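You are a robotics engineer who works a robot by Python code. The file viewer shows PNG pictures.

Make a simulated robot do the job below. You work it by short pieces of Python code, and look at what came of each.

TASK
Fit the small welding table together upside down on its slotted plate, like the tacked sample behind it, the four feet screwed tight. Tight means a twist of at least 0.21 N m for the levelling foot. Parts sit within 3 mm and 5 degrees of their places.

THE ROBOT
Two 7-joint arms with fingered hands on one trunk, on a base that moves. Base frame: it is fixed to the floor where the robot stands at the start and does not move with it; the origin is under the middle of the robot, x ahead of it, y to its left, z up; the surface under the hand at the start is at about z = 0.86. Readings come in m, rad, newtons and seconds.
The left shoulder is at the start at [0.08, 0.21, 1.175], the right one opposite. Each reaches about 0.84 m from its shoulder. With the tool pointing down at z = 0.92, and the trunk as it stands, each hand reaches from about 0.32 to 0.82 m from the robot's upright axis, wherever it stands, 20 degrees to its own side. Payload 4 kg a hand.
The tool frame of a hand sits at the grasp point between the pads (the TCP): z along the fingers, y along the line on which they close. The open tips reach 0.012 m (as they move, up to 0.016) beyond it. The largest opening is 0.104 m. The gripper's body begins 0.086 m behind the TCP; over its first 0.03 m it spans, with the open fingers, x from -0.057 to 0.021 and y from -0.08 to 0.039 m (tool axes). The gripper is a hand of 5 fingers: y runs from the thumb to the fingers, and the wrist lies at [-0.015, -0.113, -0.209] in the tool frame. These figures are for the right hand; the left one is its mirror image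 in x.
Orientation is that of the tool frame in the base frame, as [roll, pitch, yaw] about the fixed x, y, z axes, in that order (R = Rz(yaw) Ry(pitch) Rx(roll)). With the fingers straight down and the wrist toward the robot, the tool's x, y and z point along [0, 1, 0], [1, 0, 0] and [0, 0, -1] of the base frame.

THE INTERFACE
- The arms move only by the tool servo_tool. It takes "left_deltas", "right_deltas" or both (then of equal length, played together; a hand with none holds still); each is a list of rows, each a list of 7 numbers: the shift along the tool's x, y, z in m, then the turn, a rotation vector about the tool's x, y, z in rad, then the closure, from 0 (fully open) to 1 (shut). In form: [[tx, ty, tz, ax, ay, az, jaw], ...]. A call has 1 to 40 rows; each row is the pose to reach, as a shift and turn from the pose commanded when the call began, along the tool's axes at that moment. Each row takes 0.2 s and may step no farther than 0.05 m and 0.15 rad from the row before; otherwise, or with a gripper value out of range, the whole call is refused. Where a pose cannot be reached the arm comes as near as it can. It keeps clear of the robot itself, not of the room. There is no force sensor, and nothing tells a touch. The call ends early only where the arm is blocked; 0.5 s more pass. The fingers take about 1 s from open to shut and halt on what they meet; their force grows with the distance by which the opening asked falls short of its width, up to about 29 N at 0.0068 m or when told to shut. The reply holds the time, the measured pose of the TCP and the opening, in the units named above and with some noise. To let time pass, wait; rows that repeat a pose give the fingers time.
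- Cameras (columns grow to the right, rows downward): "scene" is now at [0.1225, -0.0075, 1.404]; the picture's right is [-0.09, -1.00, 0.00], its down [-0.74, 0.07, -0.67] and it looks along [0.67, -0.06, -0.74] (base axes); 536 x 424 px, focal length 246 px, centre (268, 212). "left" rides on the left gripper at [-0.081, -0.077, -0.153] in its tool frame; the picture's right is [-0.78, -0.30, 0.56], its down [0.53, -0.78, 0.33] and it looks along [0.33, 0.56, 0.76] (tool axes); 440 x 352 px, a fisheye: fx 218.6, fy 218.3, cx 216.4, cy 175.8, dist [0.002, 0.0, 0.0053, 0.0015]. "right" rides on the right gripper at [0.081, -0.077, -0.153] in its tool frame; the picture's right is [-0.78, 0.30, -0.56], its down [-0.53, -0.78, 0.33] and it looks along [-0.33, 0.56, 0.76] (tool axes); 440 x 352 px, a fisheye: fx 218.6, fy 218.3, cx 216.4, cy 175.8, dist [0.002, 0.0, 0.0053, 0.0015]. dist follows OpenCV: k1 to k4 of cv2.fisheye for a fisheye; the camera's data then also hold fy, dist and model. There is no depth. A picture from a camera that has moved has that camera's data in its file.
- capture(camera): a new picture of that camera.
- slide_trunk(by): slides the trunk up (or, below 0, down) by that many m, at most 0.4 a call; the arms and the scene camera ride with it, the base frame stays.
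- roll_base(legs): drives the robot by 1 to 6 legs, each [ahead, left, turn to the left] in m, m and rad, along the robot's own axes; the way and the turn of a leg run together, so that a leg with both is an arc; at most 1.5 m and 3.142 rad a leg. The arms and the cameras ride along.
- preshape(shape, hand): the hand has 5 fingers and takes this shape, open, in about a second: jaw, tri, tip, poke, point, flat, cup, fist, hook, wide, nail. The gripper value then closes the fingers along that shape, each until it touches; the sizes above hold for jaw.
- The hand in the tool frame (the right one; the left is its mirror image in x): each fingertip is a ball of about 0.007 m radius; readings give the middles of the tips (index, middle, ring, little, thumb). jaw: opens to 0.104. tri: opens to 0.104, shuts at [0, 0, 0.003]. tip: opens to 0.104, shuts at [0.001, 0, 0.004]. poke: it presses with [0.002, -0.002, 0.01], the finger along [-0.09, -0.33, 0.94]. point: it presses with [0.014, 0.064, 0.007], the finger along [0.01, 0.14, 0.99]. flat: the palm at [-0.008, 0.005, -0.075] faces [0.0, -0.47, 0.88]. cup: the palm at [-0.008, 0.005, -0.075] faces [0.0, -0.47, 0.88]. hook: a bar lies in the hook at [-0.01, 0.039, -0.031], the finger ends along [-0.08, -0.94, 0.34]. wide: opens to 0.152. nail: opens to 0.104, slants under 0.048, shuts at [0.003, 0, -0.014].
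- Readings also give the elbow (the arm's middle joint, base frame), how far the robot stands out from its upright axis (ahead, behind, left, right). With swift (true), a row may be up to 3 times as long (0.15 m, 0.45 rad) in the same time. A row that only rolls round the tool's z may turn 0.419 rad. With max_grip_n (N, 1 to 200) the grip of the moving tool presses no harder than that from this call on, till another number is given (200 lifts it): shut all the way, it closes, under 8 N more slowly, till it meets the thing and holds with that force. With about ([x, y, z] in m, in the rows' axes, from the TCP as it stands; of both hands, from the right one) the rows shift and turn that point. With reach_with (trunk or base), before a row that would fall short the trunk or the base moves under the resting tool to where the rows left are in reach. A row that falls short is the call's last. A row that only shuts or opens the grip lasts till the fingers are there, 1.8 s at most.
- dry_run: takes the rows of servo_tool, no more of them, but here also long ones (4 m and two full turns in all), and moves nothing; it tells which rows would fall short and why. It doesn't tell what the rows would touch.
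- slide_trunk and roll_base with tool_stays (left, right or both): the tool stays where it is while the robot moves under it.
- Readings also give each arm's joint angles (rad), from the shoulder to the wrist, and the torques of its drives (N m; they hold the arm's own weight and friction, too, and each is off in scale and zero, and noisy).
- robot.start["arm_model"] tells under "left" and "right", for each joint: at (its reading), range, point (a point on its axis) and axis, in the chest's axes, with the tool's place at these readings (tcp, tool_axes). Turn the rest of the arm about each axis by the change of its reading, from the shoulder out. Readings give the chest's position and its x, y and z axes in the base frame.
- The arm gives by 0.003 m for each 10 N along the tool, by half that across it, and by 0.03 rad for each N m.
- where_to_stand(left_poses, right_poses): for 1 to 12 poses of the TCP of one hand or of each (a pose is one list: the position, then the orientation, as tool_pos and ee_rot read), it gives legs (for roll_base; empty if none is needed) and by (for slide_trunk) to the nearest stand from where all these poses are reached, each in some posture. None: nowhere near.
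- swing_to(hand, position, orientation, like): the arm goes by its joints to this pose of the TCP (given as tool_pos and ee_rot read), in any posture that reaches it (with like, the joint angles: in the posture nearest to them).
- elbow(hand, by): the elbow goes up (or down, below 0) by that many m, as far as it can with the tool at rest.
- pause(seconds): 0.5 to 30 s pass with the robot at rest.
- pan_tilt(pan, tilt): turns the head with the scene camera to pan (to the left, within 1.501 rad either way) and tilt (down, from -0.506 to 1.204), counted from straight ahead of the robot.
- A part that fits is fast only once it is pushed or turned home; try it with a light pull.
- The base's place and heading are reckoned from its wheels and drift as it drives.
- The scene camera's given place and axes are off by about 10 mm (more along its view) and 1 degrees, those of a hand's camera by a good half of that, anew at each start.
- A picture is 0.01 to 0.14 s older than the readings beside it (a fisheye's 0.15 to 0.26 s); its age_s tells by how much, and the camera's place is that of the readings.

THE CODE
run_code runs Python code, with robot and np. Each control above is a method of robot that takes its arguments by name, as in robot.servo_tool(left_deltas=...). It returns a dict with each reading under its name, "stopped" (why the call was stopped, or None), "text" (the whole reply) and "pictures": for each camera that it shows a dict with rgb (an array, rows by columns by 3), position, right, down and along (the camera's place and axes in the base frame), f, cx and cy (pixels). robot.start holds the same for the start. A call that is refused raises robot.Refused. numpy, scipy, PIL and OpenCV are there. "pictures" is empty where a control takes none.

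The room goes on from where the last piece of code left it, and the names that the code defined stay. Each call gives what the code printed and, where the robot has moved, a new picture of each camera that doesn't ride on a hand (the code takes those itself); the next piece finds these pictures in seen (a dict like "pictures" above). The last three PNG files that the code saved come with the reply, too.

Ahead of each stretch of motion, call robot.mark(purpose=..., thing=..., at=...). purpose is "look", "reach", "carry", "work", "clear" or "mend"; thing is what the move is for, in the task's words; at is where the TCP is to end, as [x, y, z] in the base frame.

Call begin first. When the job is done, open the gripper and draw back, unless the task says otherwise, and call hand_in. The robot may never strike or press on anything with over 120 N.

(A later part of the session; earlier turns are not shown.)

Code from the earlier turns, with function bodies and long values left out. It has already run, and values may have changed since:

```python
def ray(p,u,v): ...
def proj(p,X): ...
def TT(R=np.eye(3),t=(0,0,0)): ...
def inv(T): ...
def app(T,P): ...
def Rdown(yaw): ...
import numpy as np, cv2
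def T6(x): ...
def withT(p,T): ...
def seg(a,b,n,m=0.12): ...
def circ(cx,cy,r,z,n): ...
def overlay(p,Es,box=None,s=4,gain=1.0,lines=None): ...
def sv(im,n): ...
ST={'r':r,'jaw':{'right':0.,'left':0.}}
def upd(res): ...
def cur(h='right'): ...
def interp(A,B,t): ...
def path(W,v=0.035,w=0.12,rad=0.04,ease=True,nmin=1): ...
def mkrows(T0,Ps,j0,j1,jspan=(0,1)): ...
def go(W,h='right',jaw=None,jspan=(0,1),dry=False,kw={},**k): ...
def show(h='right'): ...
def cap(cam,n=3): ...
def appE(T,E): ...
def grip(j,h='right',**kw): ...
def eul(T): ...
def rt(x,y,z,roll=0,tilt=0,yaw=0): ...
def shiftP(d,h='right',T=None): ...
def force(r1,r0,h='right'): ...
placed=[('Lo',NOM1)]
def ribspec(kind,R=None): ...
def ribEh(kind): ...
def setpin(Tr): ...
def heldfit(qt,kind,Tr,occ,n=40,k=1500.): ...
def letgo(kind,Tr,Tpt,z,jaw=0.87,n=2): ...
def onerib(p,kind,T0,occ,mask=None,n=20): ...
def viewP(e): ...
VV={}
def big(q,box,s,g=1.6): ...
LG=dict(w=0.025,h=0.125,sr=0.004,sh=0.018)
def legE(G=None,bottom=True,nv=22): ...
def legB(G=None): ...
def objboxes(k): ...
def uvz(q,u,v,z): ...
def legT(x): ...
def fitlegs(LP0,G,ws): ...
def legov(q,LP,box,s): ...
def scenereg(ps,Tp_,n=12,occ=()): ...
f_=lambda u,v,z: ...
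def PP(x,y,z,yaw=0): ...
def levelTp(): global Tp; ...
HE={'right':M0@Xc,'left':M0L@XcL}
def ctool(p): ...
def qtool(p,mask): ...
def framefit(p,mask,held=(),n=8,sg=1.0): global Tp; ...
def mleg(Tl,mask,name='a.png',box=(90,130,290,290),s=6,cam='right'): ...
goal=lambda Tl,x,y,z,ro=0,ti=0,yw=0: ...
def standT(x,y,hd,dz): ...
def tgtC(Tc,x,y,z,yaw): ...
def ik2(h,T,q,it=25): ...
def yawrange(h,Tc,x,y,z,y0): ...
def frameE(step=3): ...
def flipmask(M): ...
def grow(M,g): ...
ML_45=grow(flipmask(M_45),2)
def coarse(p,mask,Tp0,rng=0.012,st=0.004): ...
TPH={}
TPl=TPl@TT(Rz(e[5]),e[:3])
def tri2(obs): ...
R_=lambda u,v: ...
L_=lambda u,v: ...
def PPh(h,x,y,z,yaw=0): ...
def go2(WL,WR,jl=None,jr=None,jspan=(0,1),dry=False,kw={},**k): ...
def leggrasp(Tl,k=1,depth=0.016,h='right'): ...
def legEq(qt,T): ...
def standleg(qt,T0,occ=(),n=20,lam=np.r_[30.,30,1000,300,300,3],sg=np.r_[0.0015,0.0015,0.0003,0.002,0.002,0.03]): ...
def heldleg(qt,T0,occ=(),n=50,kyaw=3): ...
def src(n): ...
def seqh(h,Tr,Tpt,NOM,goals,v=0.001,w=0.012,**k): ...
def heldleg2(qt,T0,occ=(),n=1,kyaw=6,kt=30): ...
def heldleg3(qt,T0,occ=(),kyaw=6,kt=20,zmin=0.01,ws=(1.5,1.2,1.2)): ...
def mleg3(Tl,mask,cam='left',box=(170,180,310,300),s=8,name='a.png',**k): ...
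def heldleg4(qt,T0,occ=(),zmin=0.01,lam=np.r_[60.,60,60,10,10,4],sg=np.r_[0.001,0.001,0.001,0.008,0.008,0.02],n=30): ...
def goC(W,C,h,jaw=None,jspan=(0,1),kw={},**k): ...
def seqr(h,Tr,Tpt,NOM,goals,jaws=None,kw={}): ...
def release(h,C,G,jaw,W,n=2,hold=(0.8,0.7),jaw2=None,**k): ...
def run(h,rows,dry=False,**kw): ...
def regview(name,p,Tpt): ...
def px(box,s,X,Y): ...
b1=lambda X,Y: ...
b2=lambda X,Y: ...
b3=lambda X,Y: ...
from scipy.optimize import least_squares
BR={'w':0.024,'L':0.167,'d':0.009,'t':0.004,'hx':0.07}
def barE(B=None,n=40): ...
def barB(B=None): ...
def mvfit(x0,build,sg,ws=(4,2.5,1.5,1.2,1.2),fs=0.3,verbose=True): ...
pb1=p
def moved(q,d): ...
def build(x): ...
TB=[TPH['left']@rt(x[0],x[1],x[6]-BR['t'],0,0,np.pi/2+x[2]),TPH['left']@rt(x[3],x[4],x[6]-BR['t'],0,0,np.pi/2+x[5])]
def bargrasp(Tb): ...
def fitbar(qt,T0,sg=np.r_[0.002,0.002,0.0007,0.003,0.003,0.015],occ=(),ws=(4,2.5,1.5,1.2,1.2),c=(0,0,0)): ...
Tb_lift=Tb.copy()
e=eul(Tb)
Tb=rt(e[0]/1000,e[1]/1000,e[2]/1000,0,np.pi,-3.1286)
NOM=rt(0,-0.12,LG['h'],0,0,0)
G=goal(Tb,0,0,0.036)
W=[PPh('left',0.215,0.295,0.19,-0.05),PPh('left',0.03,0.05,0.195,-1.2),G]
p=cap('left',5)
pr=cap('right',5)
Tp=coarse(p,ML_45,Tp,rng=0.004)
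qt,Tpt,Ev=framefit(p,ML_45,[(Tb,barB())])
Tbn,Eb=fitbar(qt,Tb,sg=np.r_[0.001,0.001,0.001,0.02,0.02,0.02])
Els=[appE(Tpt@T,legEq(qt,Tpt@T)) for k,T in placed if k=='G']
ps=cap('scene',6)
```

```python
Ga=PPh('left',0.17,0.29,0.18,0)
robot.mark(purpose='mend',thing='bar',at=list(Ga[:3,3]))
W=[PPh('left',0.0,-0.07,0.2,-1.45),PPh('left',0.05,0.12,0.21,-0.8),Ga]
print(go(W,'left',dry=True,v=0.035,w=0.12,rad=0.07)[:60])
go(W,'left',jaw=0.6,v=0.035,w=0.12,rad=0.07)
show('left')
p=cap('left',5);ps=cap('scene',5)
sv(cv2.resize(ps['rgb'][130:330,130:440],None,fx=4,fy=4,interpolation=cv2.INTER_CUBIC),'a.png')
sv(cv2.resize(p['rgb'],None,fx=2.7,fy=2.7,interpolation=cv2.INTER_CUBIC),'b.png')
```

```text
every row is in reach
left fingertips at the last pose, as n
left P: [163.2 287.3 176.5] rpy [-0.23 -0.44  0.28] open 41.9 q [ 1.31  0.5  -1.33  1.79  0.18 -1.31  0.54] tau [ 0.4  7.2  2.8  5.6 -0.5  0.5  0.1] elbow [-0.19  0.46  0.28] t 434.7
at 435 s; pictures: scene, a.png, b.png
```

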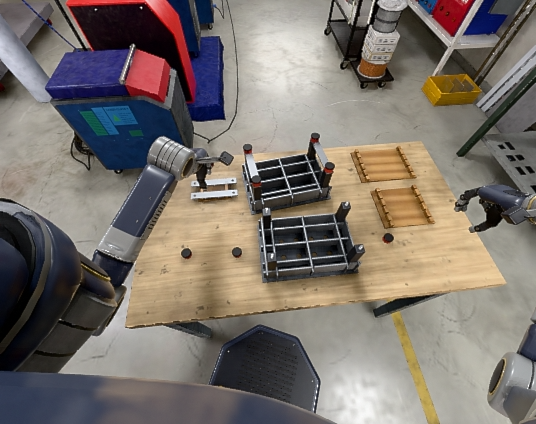

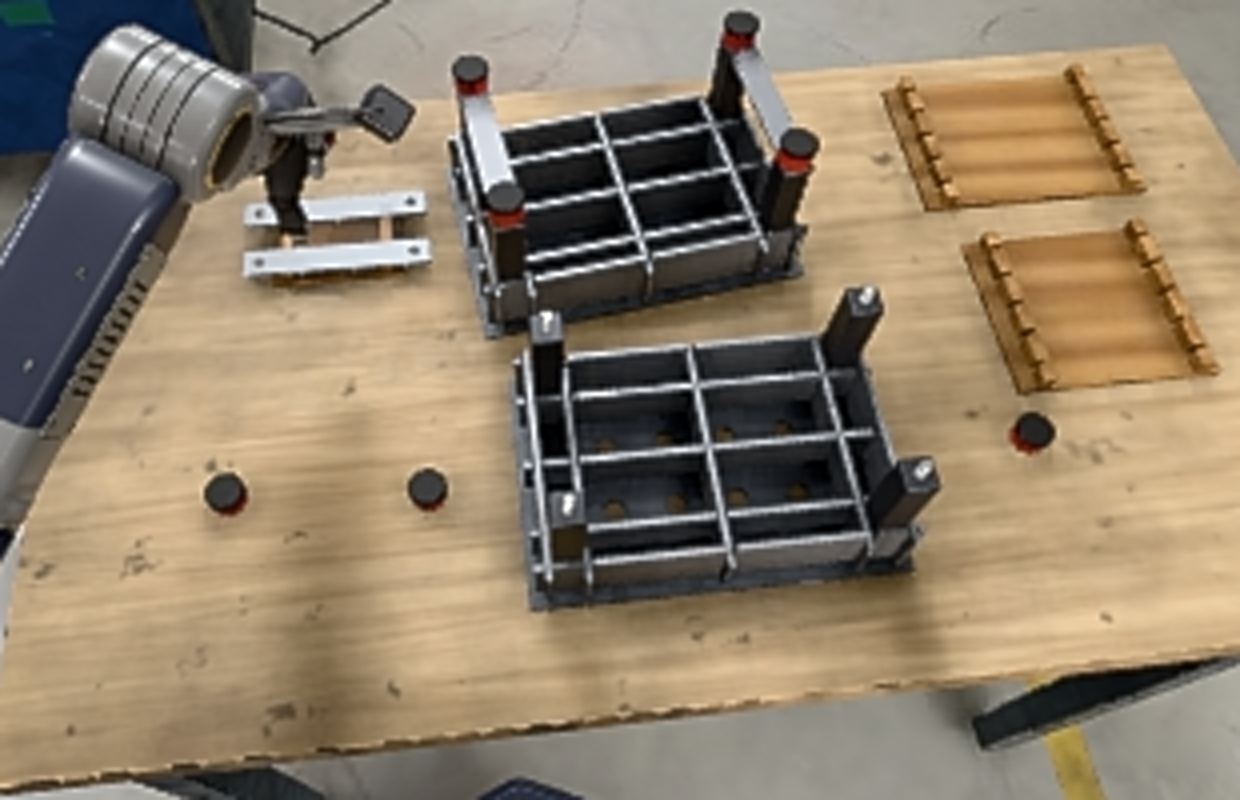

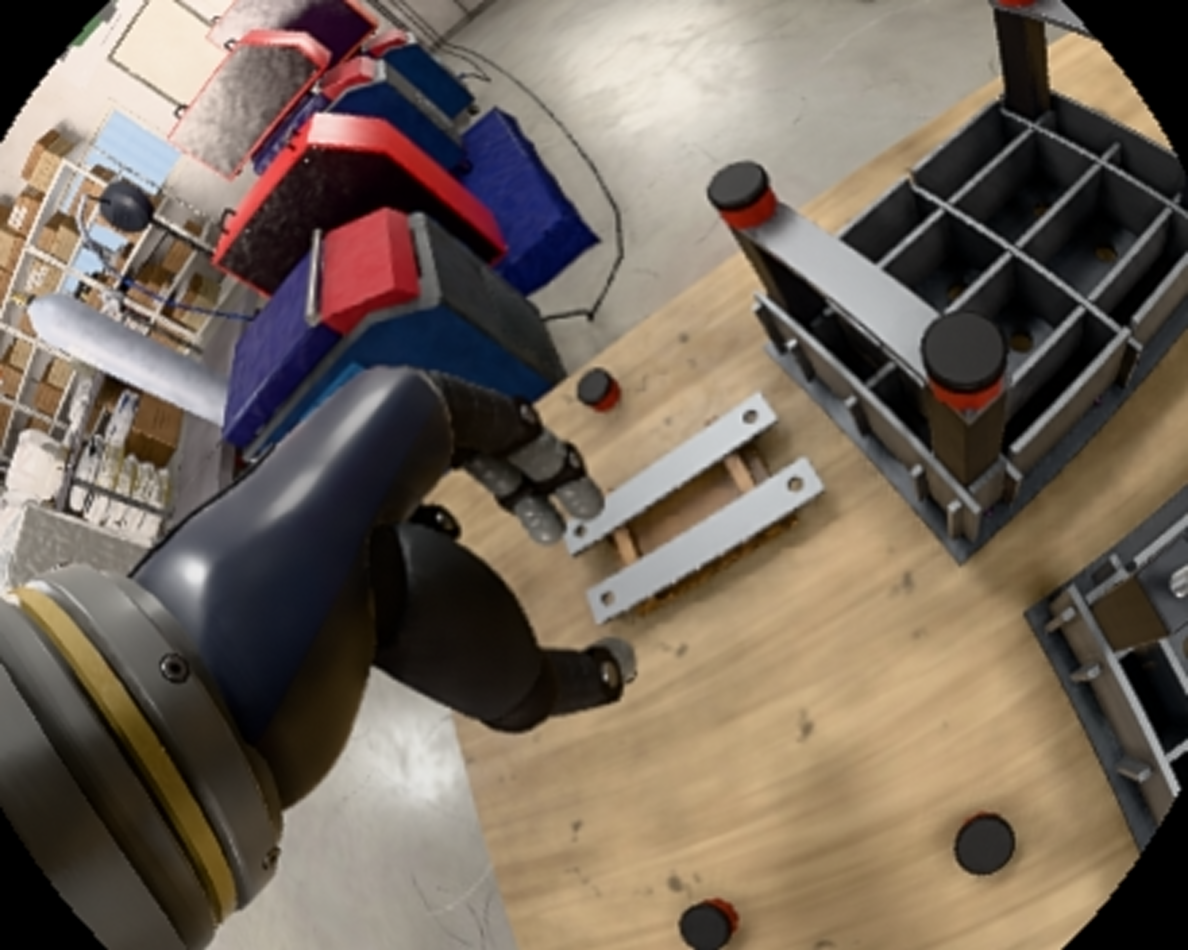

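```python
p['mask']=ML_45;q=withT(p,inv(TPH['left'])@ctool(p)@HE['left']);VV['left435']=q
def build(x):
    E=barE();return [(q,np.vstack([appE(rt(x[0],x[1],x[6]-BR['t'],0,0,np.pi/2+x[2]),E),appE(rt(x[3],x[4],x[6]-BR['t'],0,0,np.pi/2+x[5]),E)]))]
h1=uvz(q,795/2.7-0.5,484/2.7-0.5,0.0138);h2=uvz(q,607/2.7-0.5,598/2.7-0.5,0.0138);print(h1,h2)
c=(h1+h2)/2;yw=np.arctan2(*(h2-h1)[[1,0]])-np.pi/2
x,sd=mvfit([c[0],c[1],yw,0.2878,0.2997,0,0.0138],build,[0.003,0.003,0.03,0.003,0.003,0.01,0.002])
print((x*1000).round(1),(sd*1000).round(1))
sv(overlay(q,[build(x)[0][1]],(195,135,320,240),8,gain=1.1),'a.png')
# finger geometry from the earlier grip picture
def onx(qt,u,v,xx):
    d=ray(qt,u,v);o=qt['position'];return ((o+d*(xx-o[0])/d[0])*1000).round(1)
qt=qtool(p,ML_45)
print('DIP',onx(qt,160+322/6-.5,110+398/6-.5,-0.016),'PIP',onx(qt,160+218/6-.5,110+290/6-.5,-0.0185),'thumb IP',onx(qt,160+375/6-.5,110+762/6-.5,-0.011))
```

```text
[0.2339 0.2266 0.0138] [0.2358 0.3669 0.0138]
232 pts 0.14 px
[234.2 296.6 -10.9 290.  298.3   1.8  13.7] [0.2 0.1 1.5 0.3 0.2 2.  0.4]
DIP [-16.   26.1 -11.6] PIP [-18.5  32.4 -36.4] thumb IP [-11.  -31.9 -24.6]
at 435 s; pictures: a.png
```

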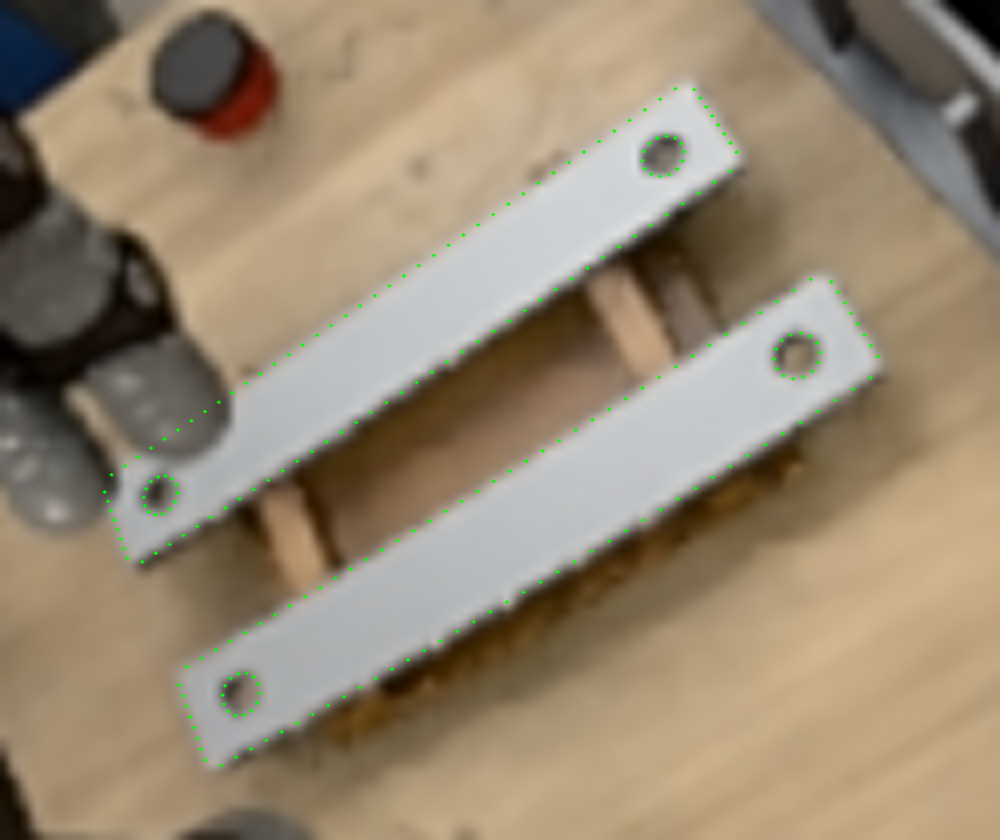

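```python
TB=[TPH['left']@rt(x[0]-0.001,x[1]+0.001,x[6]-BR['t'],0,0,np.pi/2+x[2]),TB[1]]
def bargrasp(Tb,zb=0.0012,yb=-0.0003): return Tb@rt(0,0,0,0,0,-np.pi/2)@TT(Rdown(0),(0,0,zb))@TT(t=(0,-yb,0))
Gg=bargrasp(TB[0]);print(eul(inv(TPH['left'])@Gg))
robot.mark(purpose='mend',thing='bar',at=list(Gg[:3,3]))
go([shiftP((-0.003,0,0.07),'left',Gg),shiftP((0,0,0.022),'left',Gg)],'left',jaw=0.66,v=0.025,rad=0.03)
show('left');print(np.array(ST['r']['left_fingertips'])*1000)
p=cap('left',5);qt=qtool(p,ML_45)
Tb,Eb=fitbar(qt,inv(ctool(p))@TB[0],sg=np.r_[0.003,0.003,0.0015,0.004,0.004,0.015])
print('bar in tool',eul(Tb))
sv(overlay(qt,[Eb],(160,110,330,270),6,gain=1.1),'a.png')
```

```text
[  233.5   297.6    11.9     0.   3141.6 -1581.7]
left P: [228.4 296.1  29.3] rpy [-0.06  0.09 -0.41] open 35.8 q [ 1.07  0.53 -1.25  1.16  0.18 -0.79  0.58] tau [ 0.6  9.3  2.8  5.9 -0.4  0.6  0.1] elbow [-0.15  0.44  0.28] t 437.0
[[ -8.3  24.5   4. ]
 [  8.3  24.7   3.8]
 [ 25.2  -6.5 -55.9]
 [ 36.8  -7.2 -61.8]
 [  0.5 -25.5   3.2]]
70 pts 0.16 px
bar moved [ 0.9 -0.5 -1.4  1.1 -0.7  1.7] sd [0.1 0.4 0.8 3.9 3.9 2.8]
bar in tool [   -1.6    -1.3    22.7    -1.1  3141.2 -3140.4]
at 437 s; pictures: scene, a.png
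```

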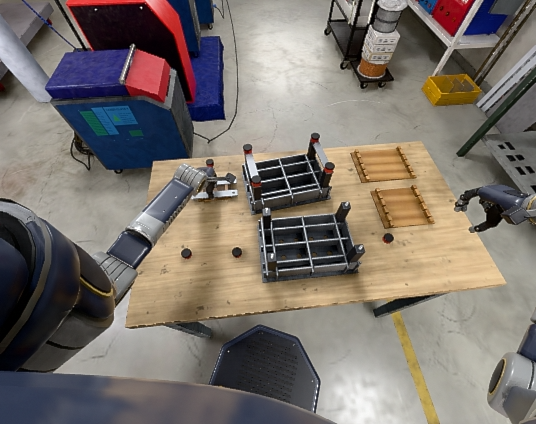

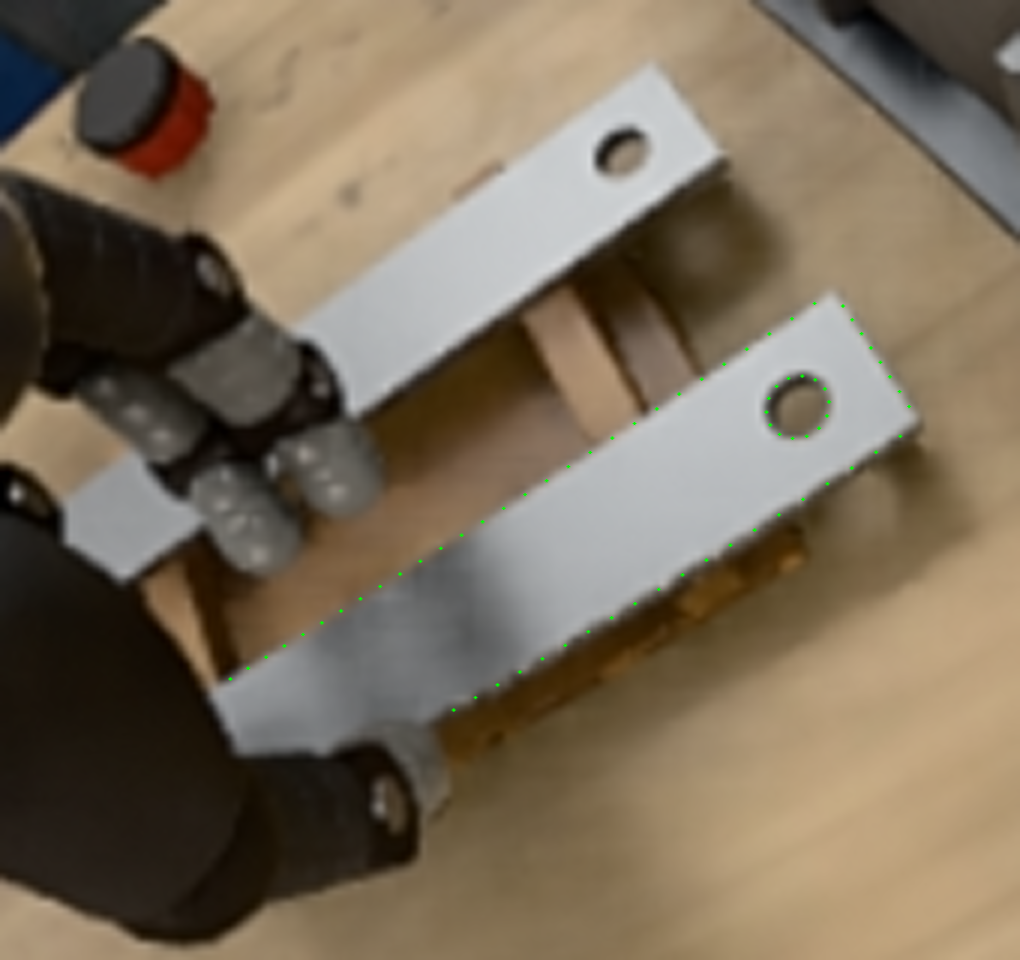

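```python
A=cur('left');Gg=A@bargrasp(Tb);Tw=A@Tb;r0=ST['r']
Ps=path([A,Gg],v=0.006)
rows=mkrows(A,Ps,0.66,0.68);run('left',rows)
print('F',force(ST['r'],r0,'left'),'off',eul(inv(Gg)@cur('left')))
p=cap('left',3);qt=qtool(p,ML_45)
Tb0,Eb=fitbar(qt,inv(cur('left'))@Tw,sg=np.r_[0.002,0.002,0.001,0.004,0.004,0.01]);print('bar in tool before',eul(Tb0))
r=grip(1.0,'left',max_grip_n=8)
show('left');print(np.array(ST['r']['left_fingertips'])*1000)
p=cap('left',4);qt=qtool(p,ML_45)
Tb,Eb=fitbar(qt,Tb0,sg=np.r_[0.002,0.002,0.001,0.02,0.01,0.02])
print('bar in tool',eul(Tb))
sv(overlay(qt,[Eb],(160,110,330,270),6,gain=1.1),'a.png')
```

```text
F [ 1.1  0.2 -1.6] off [-0.1 -0.3 -1.2 -4.2 -1.4  4.8]
69 pts 0.13 px
bar moved [ 0.8 -0.7 -0.2  0.5  0.2  4.5] sd [0.1 0.3 0.6 3.8 3.8 2.7]
bar in tool before [   0.8    0.7    2.6   -4.8 3140.4 3132.3]
left P: [227.5 294.5   8.8] rpy [-0.11 -0.09 -0.75] open 21.4 q [ 1.04  0.53 -1.27  1.08  0.17 -0.72  0.6 ] tau [ 0.8  8.9  2.6  4.7 -0.2  0.4  0.1] elbow [-0.15  0.44  0.28] t 440.2
[[ -7.6  14.9   3.1]
 [  9.8  12.4   1.6]
 [ 25.3  -6.7 -60.2]
 [ 35.7  -8.3 -64.9]
 [  0.  -16.    1.9]]
65 pts 0.14 px
bar moved [ -0.1   0.3   0.8 -20.8   2.    5.3] sd [ 0.1  0.5  0.8 11.9  8.4  5.1]
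bar in tool [    0.7     0.4     1.8    16.  -3140.8  3127. ]
at 440 s; pictures: scene, a.png
```

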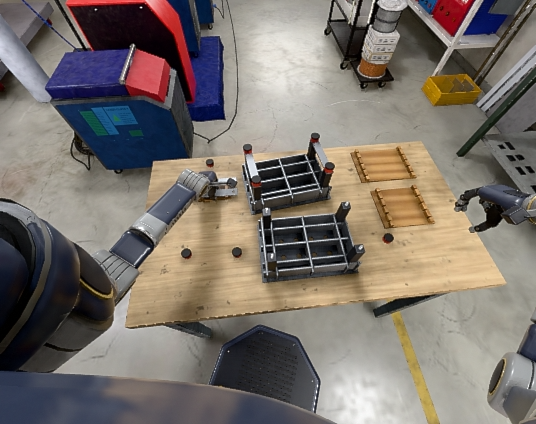

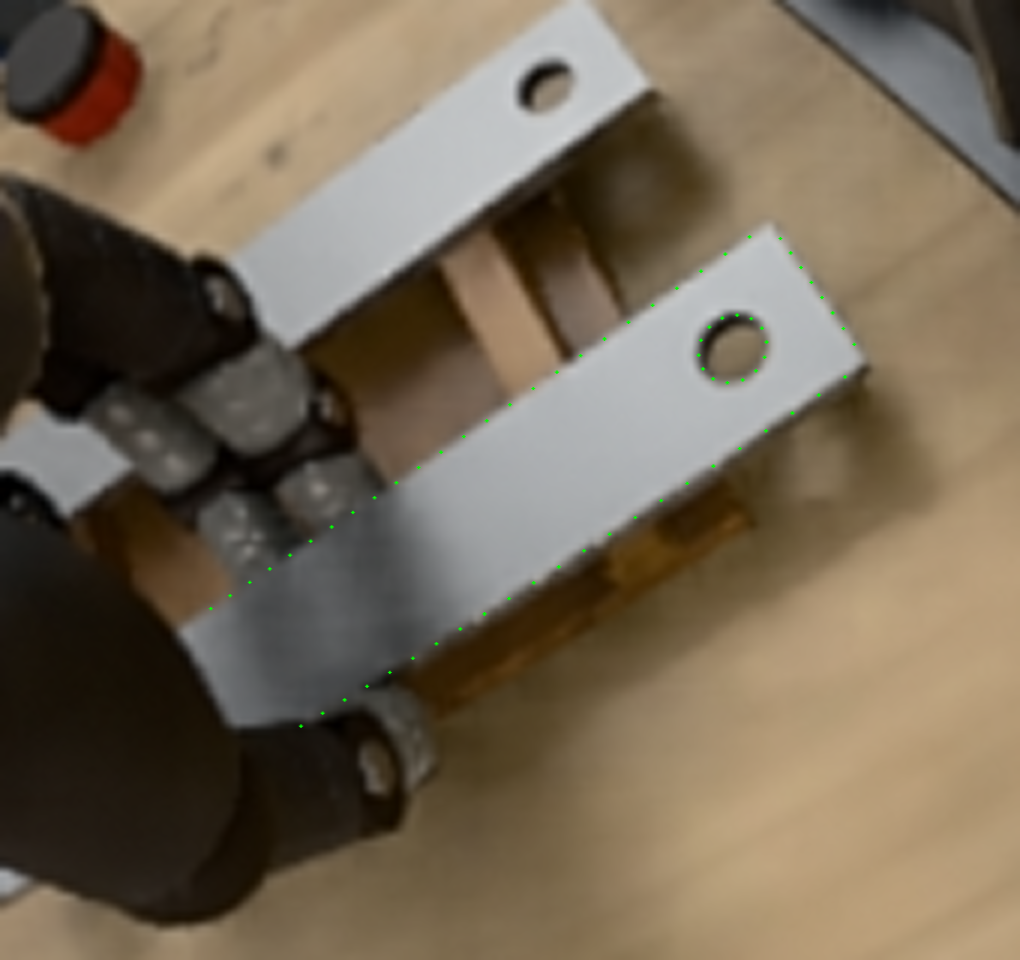

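```python
def balls(qt,ft,r=0.007):
    o=[]
    for c in np.array(ft):
        d=c-qt['position'];d/=np.linalg.norm(d);a=np.cross(d,[0,0,1.]);a/=np.linalg.norm(a);b=np.cross(d,a)
        t=np.linspace(0,2*np.pi,30)[:,None];o.append(np.c_[c+r*(a*np.cos(t)+b*np.sin(t)),np.zeros((30,3))])
    return np.vstack(o)
ft=np.array(ST['r']['left_fingertips'])[[0,1,4]]
sv(overlay(qt,[Eb,balls(qt,ft)],(180,155,250,250),11,gain=1.8),'a.png')
q0=qtool(pb1,ML_45)
sv(overlay(q0,[balls(q0,np.array([[-7.8,26.2,4.1],[8.5,26.5,4.7],[0.1,-27.7,3.2]])/1000)],(180,155,250,260),10,gain=1.8),'b.png')
```

```text
at 440 s; pictures: a.png, b.png
```

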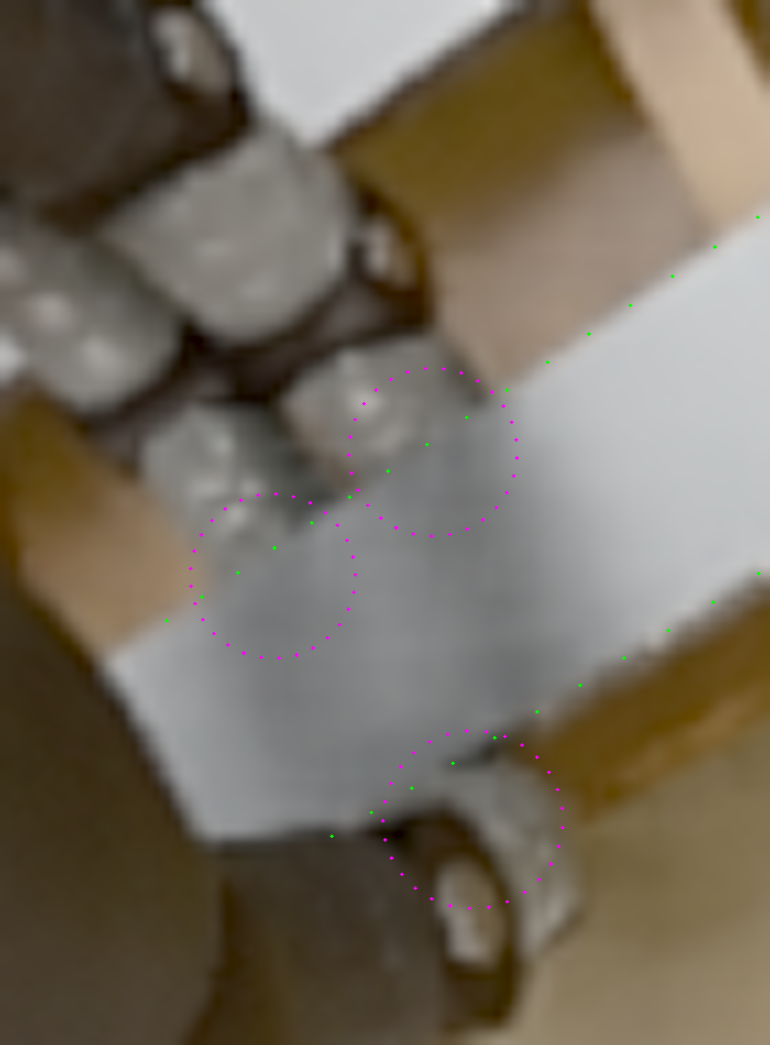

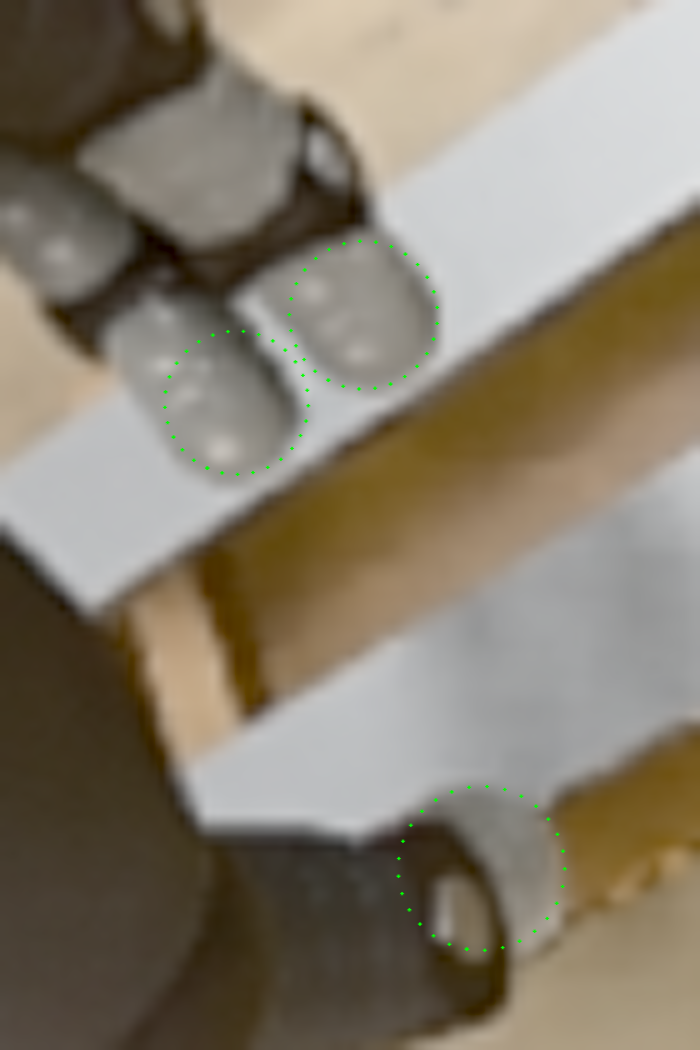

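```python
A=cur('left')
robot.mark(purpose='carry',thing='bar',at=list(PPh('left',0,-0.12,0.131,-np.pi/2)[:3,3]))
go([shiftP((0,0,0.018),'left',A)],'left',v=0.007)
def barpix(p):
    qt=qtool(p,ML_45);T,E=fitbar(qt,Tb,sg=np.r_[0.001,0.001,0.001,0.04,0.04,0.02]);
    P=app(T,np.array([[0.07,0,0.003],[-0.07,0,0.003],[0,0.012,0.003],[0,-0.012,0.003]]));print('  px',proj(qt,P).round(1).ravel(),'t',ST['r']['time']);return qt,T,E
ims=[]
for i in range(3):
    p=cap('left',3);qt,T,E=barpix(p);print((np.array(ST['r']['left_fingertips'])[[0,1,4]]*1000).ravel(),ST['r']['left_gripper_width'])
    ims.append(overlay(qt,[Eb],(175,135,315,245),4,gain=1.3))
    if i<2: upd(robot.pause(seconds=1.0))
sv(np.hstack(ims),'a.png')
```

```text
27 pts 0.22 px
bar moved [-0.8  0.3 -0.2  0.5  5.2 10.3] sd [ 0.3  0.5  0.9 27.2 27.6 13. ]
  px [163.2 245.8 282.1 166.6 219.6 224.3 210.6 201.4] t 441.7
[-7.9  8.4  2.3  8.2  7.2  1.4 -0.9 -7.7  1.1] 0.0105
27 pts 0.23 px
bar moved [ -1.6   0.1  -0.  -22.4 -35.8 -21.9] sd [ 0.2  0.6  0.9 27.6 24.4 12.5]
  px [161.1 243.1 285.2 169.2 220.1 223.9 211.4 200.4] t 442.7
[-7.7  7.   3.2  9.1  4.9  2.2  0.5 -7.   1.5] 0.0059
33 pts 0.39 px
bar moved [ -1.5  -1.4   0.5   8.  -37.8  -9.6] sd [ 0.2  0.6  0.9 28.1 25.8 13.5]
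  px [160.3 242.3 283.4 166.7 218.9 222.  210.4 199. ] t 443.7
[-8.3  6.1  2.8  9.1  4.9  2.2  0.5 -7.   1.5] 0.005
at 444 s; pictures: scene, a.png
```

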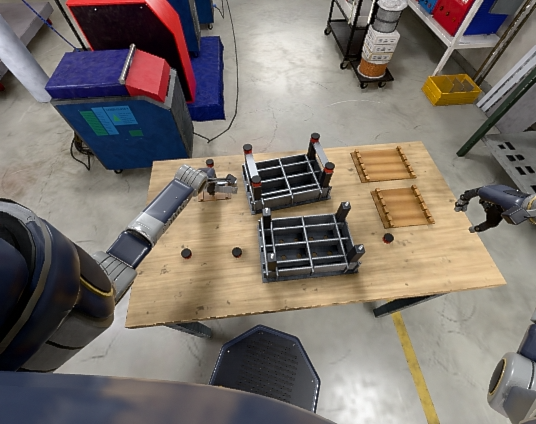

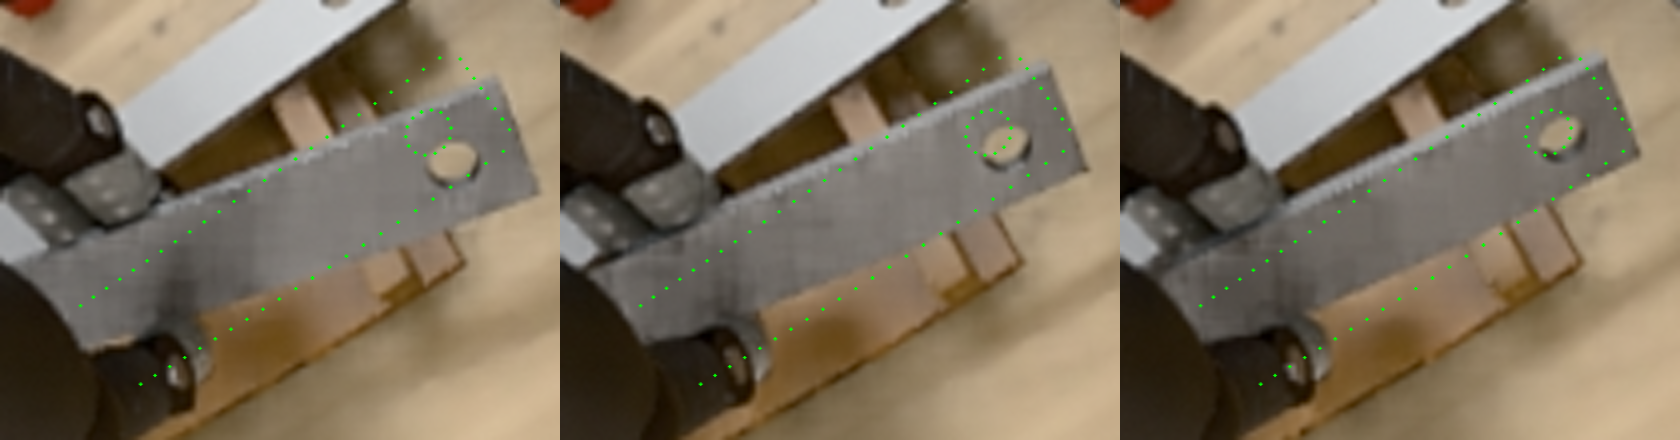

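```python
p=cap('left',6);qt=qtool(p,ML_45);pg=p
sv(overlay(qt,[balls(qt,np.array(ST['r']['left_fingertips'])[[0,1,4]])],(165,135,315,250),8,gain=1.5),'a.png')
print(eul(Tb),Tb[:3,:3].round(2))
```

```text
[    0.7     0.4     1.8    16.  -3140.8  3127. ] [[ 1.   -0.01  0.  ]
 [-0.01 -1.   -0.02]
 [ 0.    0.02 -1.  ]]
at 444 s; pictures: a.png
```

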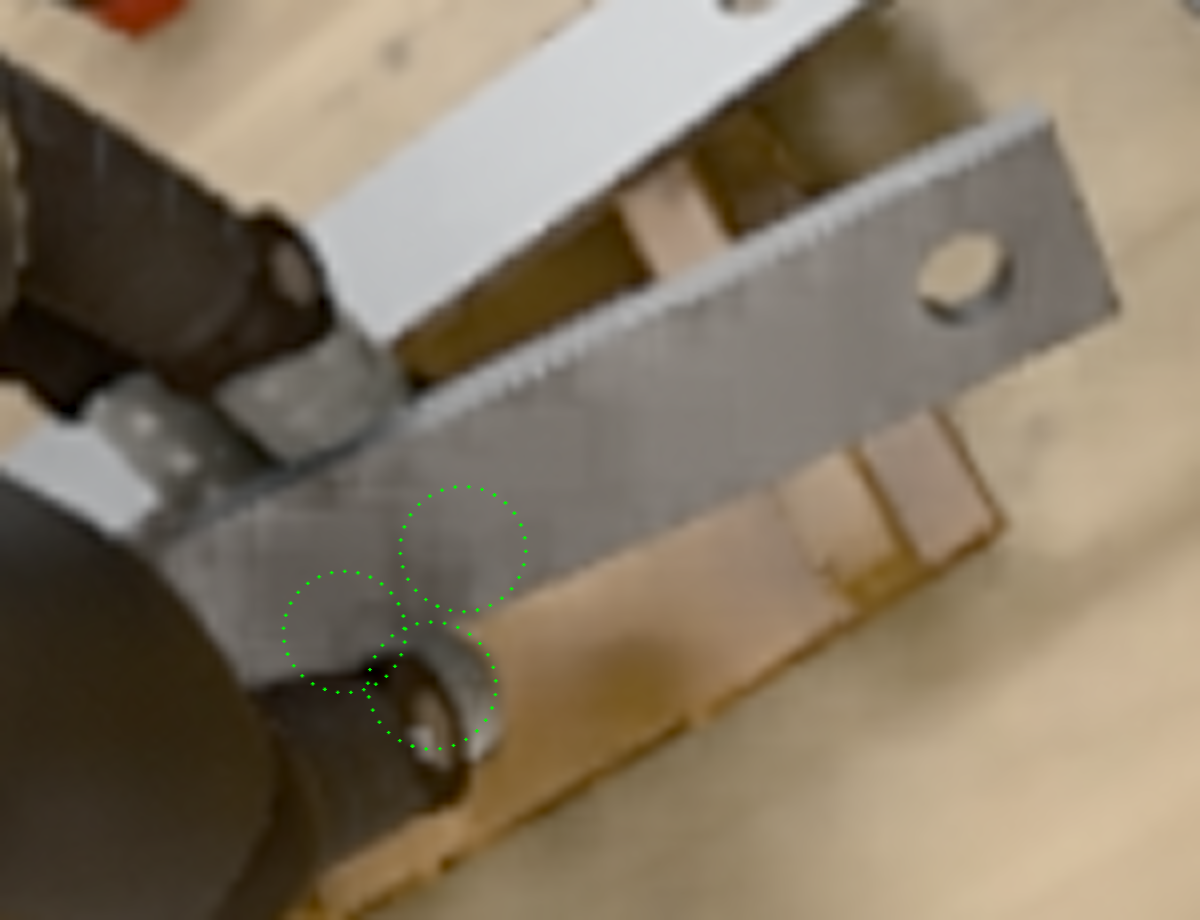

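```python
P_=lambda X,Y:np.array(px((165,135),8,X,Y))
def res(v):
    T=Tb@T6(v);b=BR['w']/2-0.0003;a=BR['L']/2;t=BR['t']
    u=proj(qt,app(T,np.array([[-a,-b,t],[-a,b,t],[-0.07,0,t],[0.02,-b,t],[0.02,b,t],[-a,-b,0]])))
    cr=lambda a,b:a[0]*b[1]-a[1]*b[0]
    def dl(P,y):
        L=proj(qt,app(T,np.c_[np.linspace(-0.05,0.03,81),np.full(81,y),np.full(81,t)]));i=np.argmin(np.linalg.norm(L-P,axis=1)[:-1]);d=L[i+1]-L[i];return cr(d/np.linalg.norm(d),P-L[i])
    return np.r_[u[0]-P_(1048,118),u[1]-P_(1122,312),u[2]-P_(966,279),dl(P_(420,428),-b),dl(P_(700,282),-b),dl(P_(480,618),b),dl(P_(800,468),b),u[5]-P_(1036,98),v[0]/0.004]
best=None
for ro in (-1.1,1.1):
    r=least_squares(res,[0,0,0.008,ro,0,0]);print(r.cost,(r.x*1000).round(1),eul(Tb@T6(r.x)))
    if best is None or r.cost<best.cost: best=r
T1=Tb@T6(best.x)
def barE(B=None,n=40,side=None):
    B=B or BR;a=B['L']/2;b=B['w']/2;t=B['t']
    o=[seg((-a,b,t),(a,b,t),n,0.02),seg((-a,-b,t),(a,-b,t),n,0.02),seg((a,-b,t),(a,b,t),8,0.12),seg((-a,-b,t),(-a,b,t),8,0.12),circ(B['hx'],0,B['d']/2,t,14),circ(-B['hx'],0,B['d']/2,t,14)]
    if side: o.append(seg((-a,side*b,0),(a,side*b,0),n,0.02))
    return np.vstack([e[:,:6] for e in o])
ML_card=ML_45.copy();ML_card[200:,:228]|=False
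E=barE(dict(BR,w=0.0245),side=-1);E=E[(E[:,0]<-0.008)]
x,sd=mvfit(np.zeros(6),lambda x:[(qt,appE(T1@T6(x),E))],np.r_[0.002,0.002,0.002,0.1,0.05,0.05],ws=(2,1.5,1.2,1.2))
T2=T1@T6(x);print(eul(T2),(sd*1000).round(1));print(T2[:3,:3].round(3))
print('edges at x=0',(app(T2,np.array([[0,0.012,0.003],[0,-0.012,0.003],[0,0.012,0],[0,-0.012,0]]))*1000).round(1))
sv(overlay(qt,[appE(T2,E),balls(qt,np.array(ST['r']['left_fingertips'])[[0,1,4]])],(165,135,315,250),8,gain=1.5),'a.png')
```

```text
0.7795258322265065 [   -2.7    -4.2    14.4 -1055.9   -98.3  -153.9] [   -1.9     4.3   -12.7  1047.2  2827.1 -2804.1]
0.779525832226677 [   -2.7    -4.2    14.4 -1055.9   -98.3  -153.9] [   -1.9     4.3   -12.7  1047.2  2827.1 -2804.1]
55 pts 0.15 px
[   -2.      4.2   -12.8  1072.3  2831.3 -2794.6] [ 0.2  0.9  1.3 14.9 15.7 11.3]
[[ 0.987  0.163 -0.003]
 [ 0.072 -0.45  -0.89 ]
 [-0.146  0.878 -0.455]]
edges at x=0 [[ -0.   -3.9  -3.6]
 [ -3.9   6.9 -24.7]
 [ -0.   -1.2  -2.3]
 [ -3.9   9.5 -23.3]]
at 444 s; pictures: a.png
```

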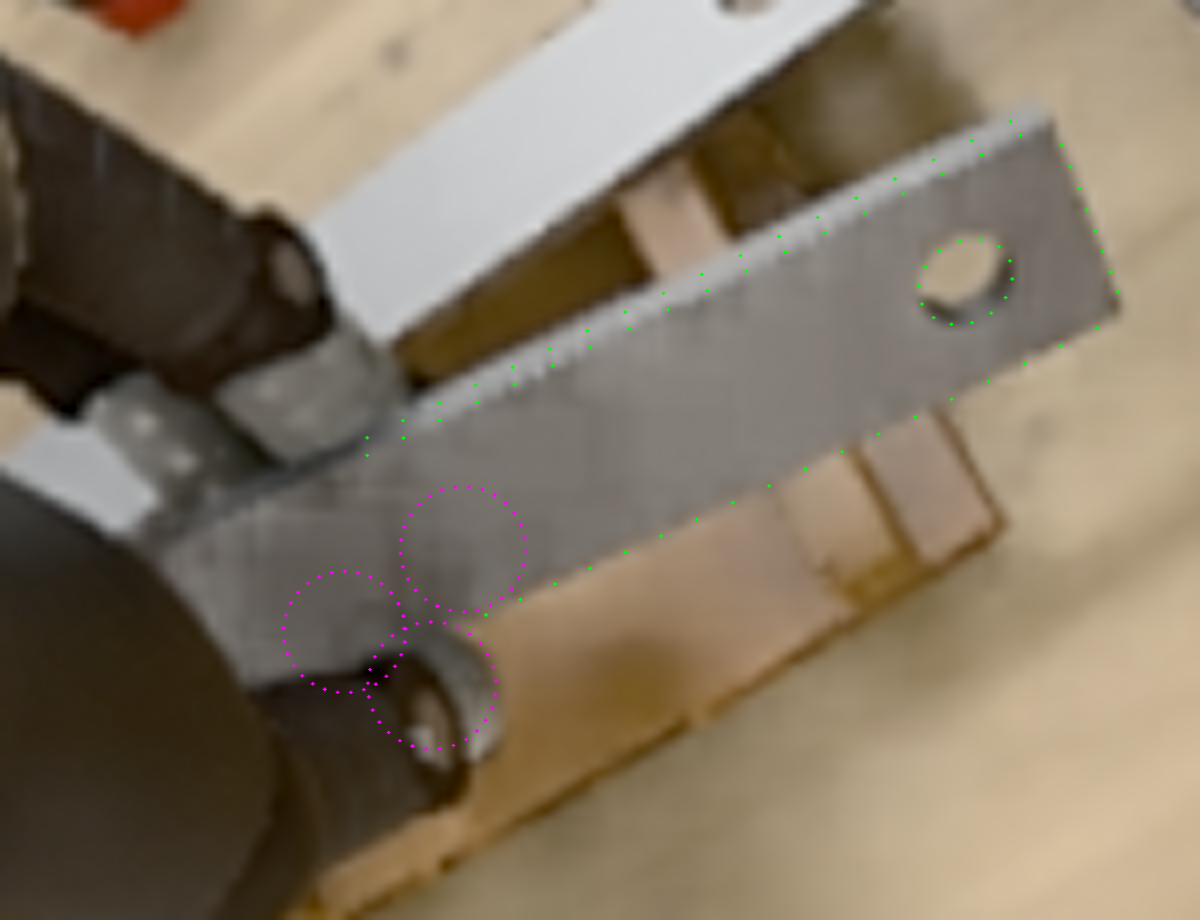

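```python
A=cur('left');print(eul(inv(TPH['left'])@A))
G=shiftP((-0.007,0,-0.0175),'left',A)
robot.mark(purpose='mend',thing='bar',at=list(G[:3,3]))
Ps=path([A,G],v=0.005);n=len(Ps)
js=[0.92,0.87,0.82,0.77,0.72,0.67,0.62,0.58,0.54,0.54]
rows=mkrows(A,Ps+[G]*len(js),1.0,1.0)
for r_,j in zip(rows[n:],js): r_[6]=j
r0=ST['r'];run('left',rows)
show('left');print('F',force(ST['r'],r0,'left'),np.array(ST['r']['left_fingertips'])[[0,1,4]]*1000)
p=cap('left',4);qt=qtool(p,ML_45)
sv(overlay(qt,[],(150,100,340,280),6,gain=1.1),'a.png')
```

```text
[  231.7   298.5    29.2    -6.  -3138.4 -1585.7]
left P: [220.6 295.    9.6] rpy [ 0.06  0.09 -0.75] open 47.0 q [ 1.08  0.51 -1.27  1.12  0.15 -0.73  0.58] tau [ 0.6  9.4  2.8  5.4 -0.3  0.5  0.1] elbow [-0.16  0.44  0.28] t 448.7
F [-0.3 -0.2 -1.8] [[ -9.3  30.8   3.8]
 [  8.2  30.4   4.3]
 [  0.7 -31.    2.6]]
at 449 s; pictures: scene, a.png
```

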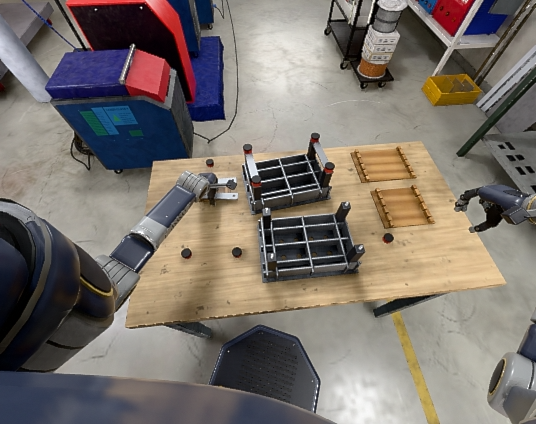

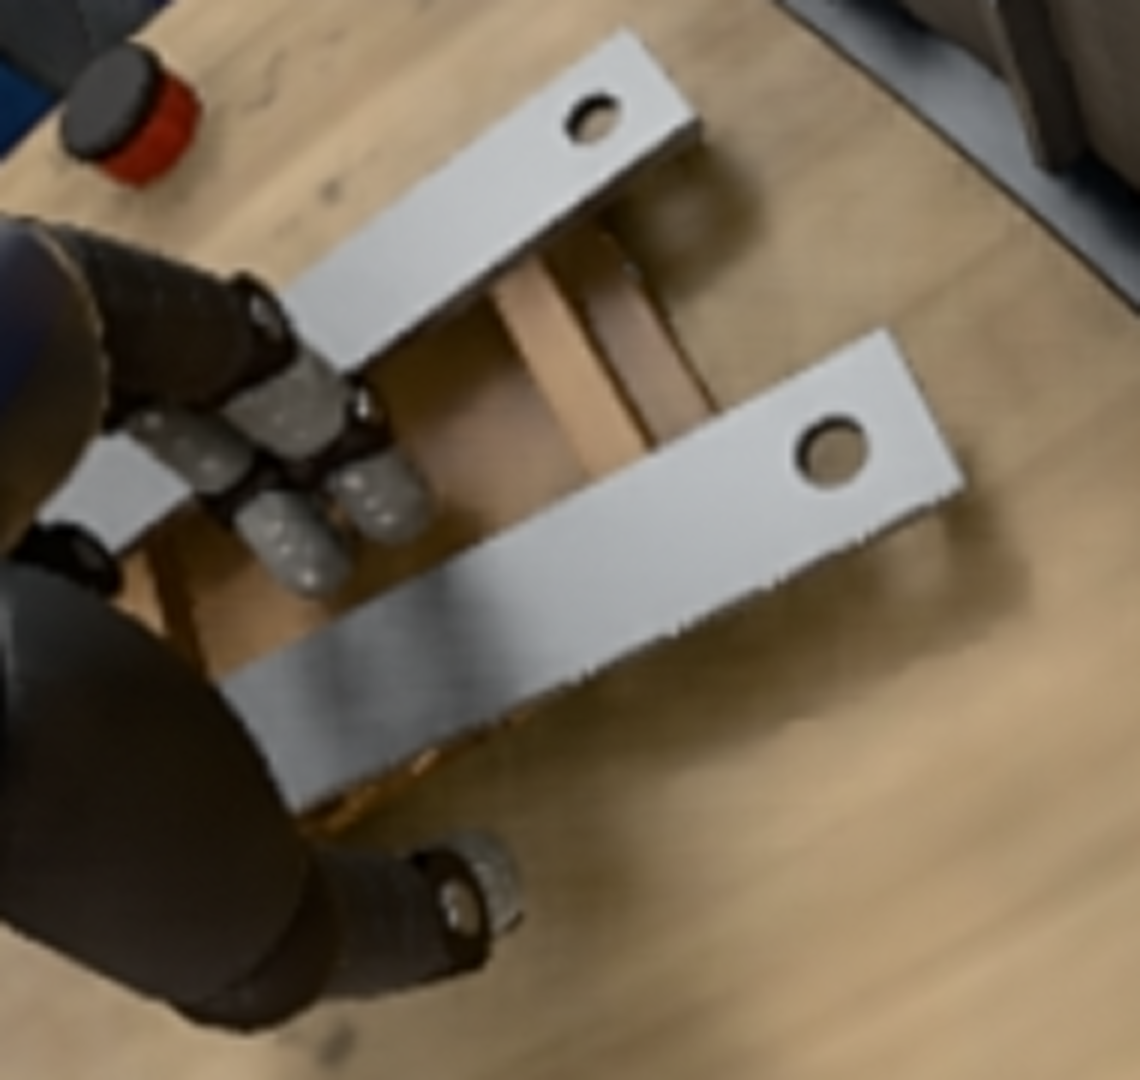

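```python
def onz(qt,u,v,z):
    d=ray(qt,u,v);o=qt['position'];return o+d*(z-o[2])/d[2]
A=cur('left');print(eul(inv(TPH['left'])@A))
zt=-0.001
h=onz(qt,*px((150,100),6,832,452),zt);e1=onz(qt,*px((150,100),6,885,328),zt);e2=onz(qt,*px((150,100),6,300,645),zt)
d=(e2-e1);d/=np.linalg.norm(d);c=h+0.07*d;print(c,d)
T0=rt(c[0],c[1],zt+0.003,0,np.pi,np.arctan2(d[1],d[0])+np.pi);print(T0.round(3))
Tb,Eb=fitbar(qt,T0,sg=np.r_[0.002,0.002,0.0015,0.004,0.004,0.02]);print('bar in tool',eul(Tb),'in P',eul(inv(TPH['left'])@A@Tb))
sv(overlay(qt,[Eb],(150,100,340,280),6,gain=1.1),'a.png')
```

```text
[  225.6   297.5    13.8    -4.  -3138.4 -1585.7]
[-0.0011 -0.0001 -0.001 ] [0.995  0.0994 0.    ]
[[ 0.995  0.099 -0.    -0.001]
 [ 0.099 -0.995 -0.    -0.   ]
 [-0.     0.    -1.     0.002]
 [ 0.     0.     0.     1.   ]]
71 pts 0.16 px
bar moved [ 0.1 -0.7 -0.2  0.4 -0.4 -7.8] sd [0.1 0.3 0.7 3.9 3.9 2.7]
bar in tool [   -1.      0.5     2.2    -0.4  3141.2 -3034.2] in P [ 226.1  296.5   11.5    4.7   -3.2 1448.5]
at 449 s; pictures: a.png
```

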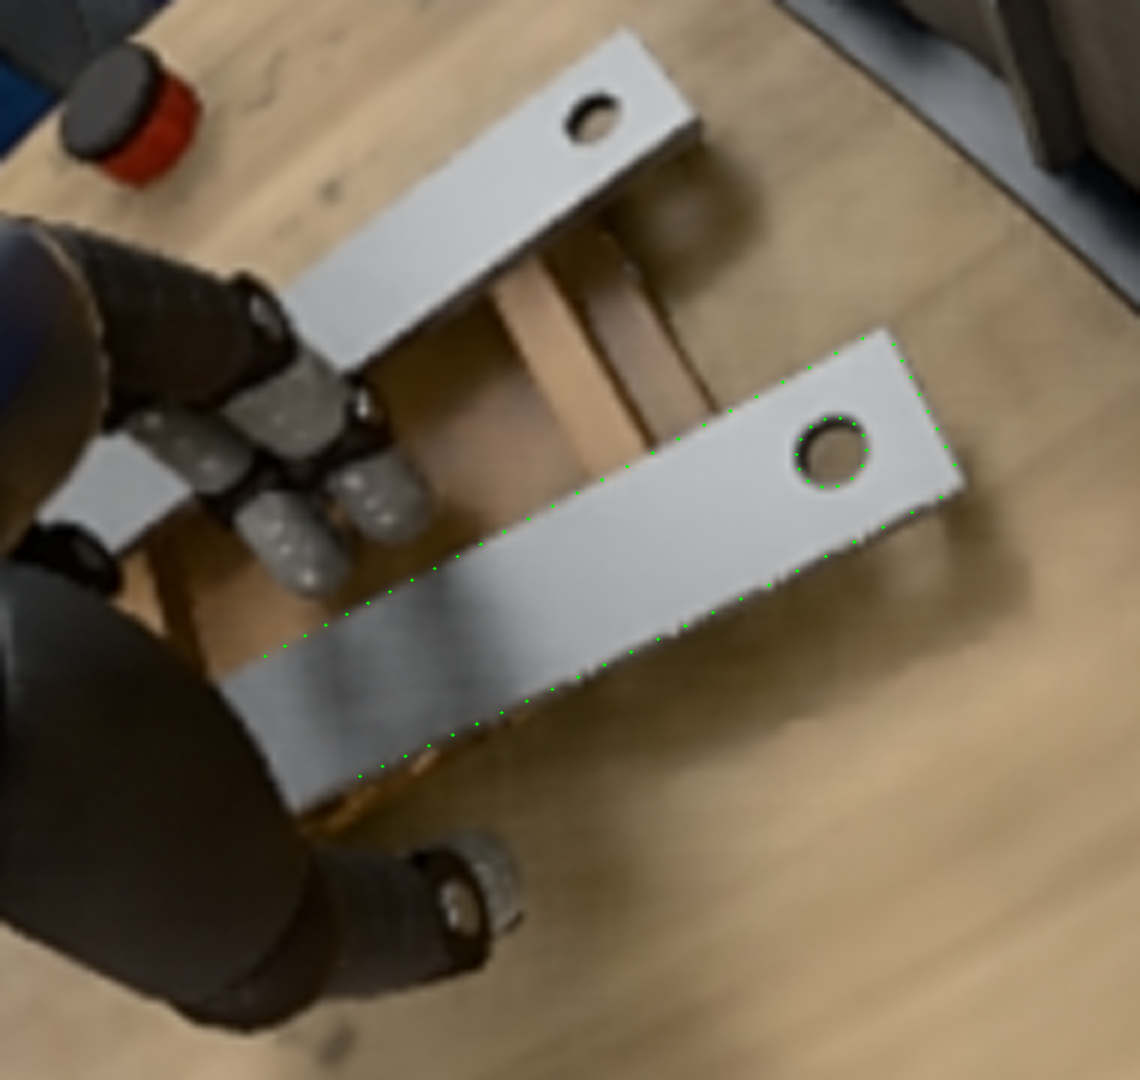

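```python
Gg=A@bargrasp(Tb,zb=0.0015,yb=-0.0003)@T6(np.r_[0,0,0,-0.02,0,0]);Tw=A@Tb
robot.mark(purpose='mend',thing='bar',at=list(Gg[:3,3]))
Ps=[interp(A,Gg,0.35),interp(A,Gg,0.75),Gg,Gg]
rows=mkrows(A,Ps,0.54,0.54)
for r_,j in zip(rows,(0.58,0.64,0.70,0.70)): r_[6]=j
run('left',rows,max_grip_n=2)
p=cap('left',3);qt=qtool(p,ML_45)
Tb0,Eb=fitbar(qt,inv(cur('left'))@Tw,sg=np.r_[0.002,0.002,0.001,0.004,0.004,0.01]);print('bar in tool before',eul(Tb0),np.array(ST['r']['left_fingertips'])[[0,1,4]].ravel()*1000)
r=grip(1.0,'left',max_grip_n=2)
print(ST['r']['time'],np.array(ST['r']['left_fingertips'])[[0,1,4]].ravel()*1000,ST['r']['left_gripper_width'])
p=cap('left',4);qt=qtool(p,ML_45)
Tb,Eb=fitbar(qt,Tb0,sg=np.r_[0.002,0.002,0.001,0.04,0.01,0.02])
print('bar in tool',eul(Tb))
sv(overlay(qt,[Eb,balls(qt,np.array(ST['r']['left_fingertips'])[[0,1,4]])],(160,110,330,270),6,gain=1.1),'a.png')
```

```text
70 pts 0.16 px
bar moved [-0.1  1.  -1.2  1.8 -0.3  1.3] sd [0.1 0.3 0.6 3.8 3.8 2.9]
bar in tool before [   -0.3     0.5     2.1   -21.5  3141.  -3141.5] [ -9.   25.9   3.8   9.   25.8   4.3  -0.2 -24.2   3.2]
451.2 [ -9.2  18.4   3.5   9.1  17.8   4.   -0.5 -19.2   3. ] 0.0232
67 pts 0.17 px
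bar moved [ 0.1  0.5  0.1  6.6  0.5 -0.5] sd [ 0.1  0.5  0.8 12.7  8.4  5.1]
bar in tool [   -0.1    -0.1     2.    -28.1  3141.5 -3141. ]
at 451 s; pictures: scene, a.png
```

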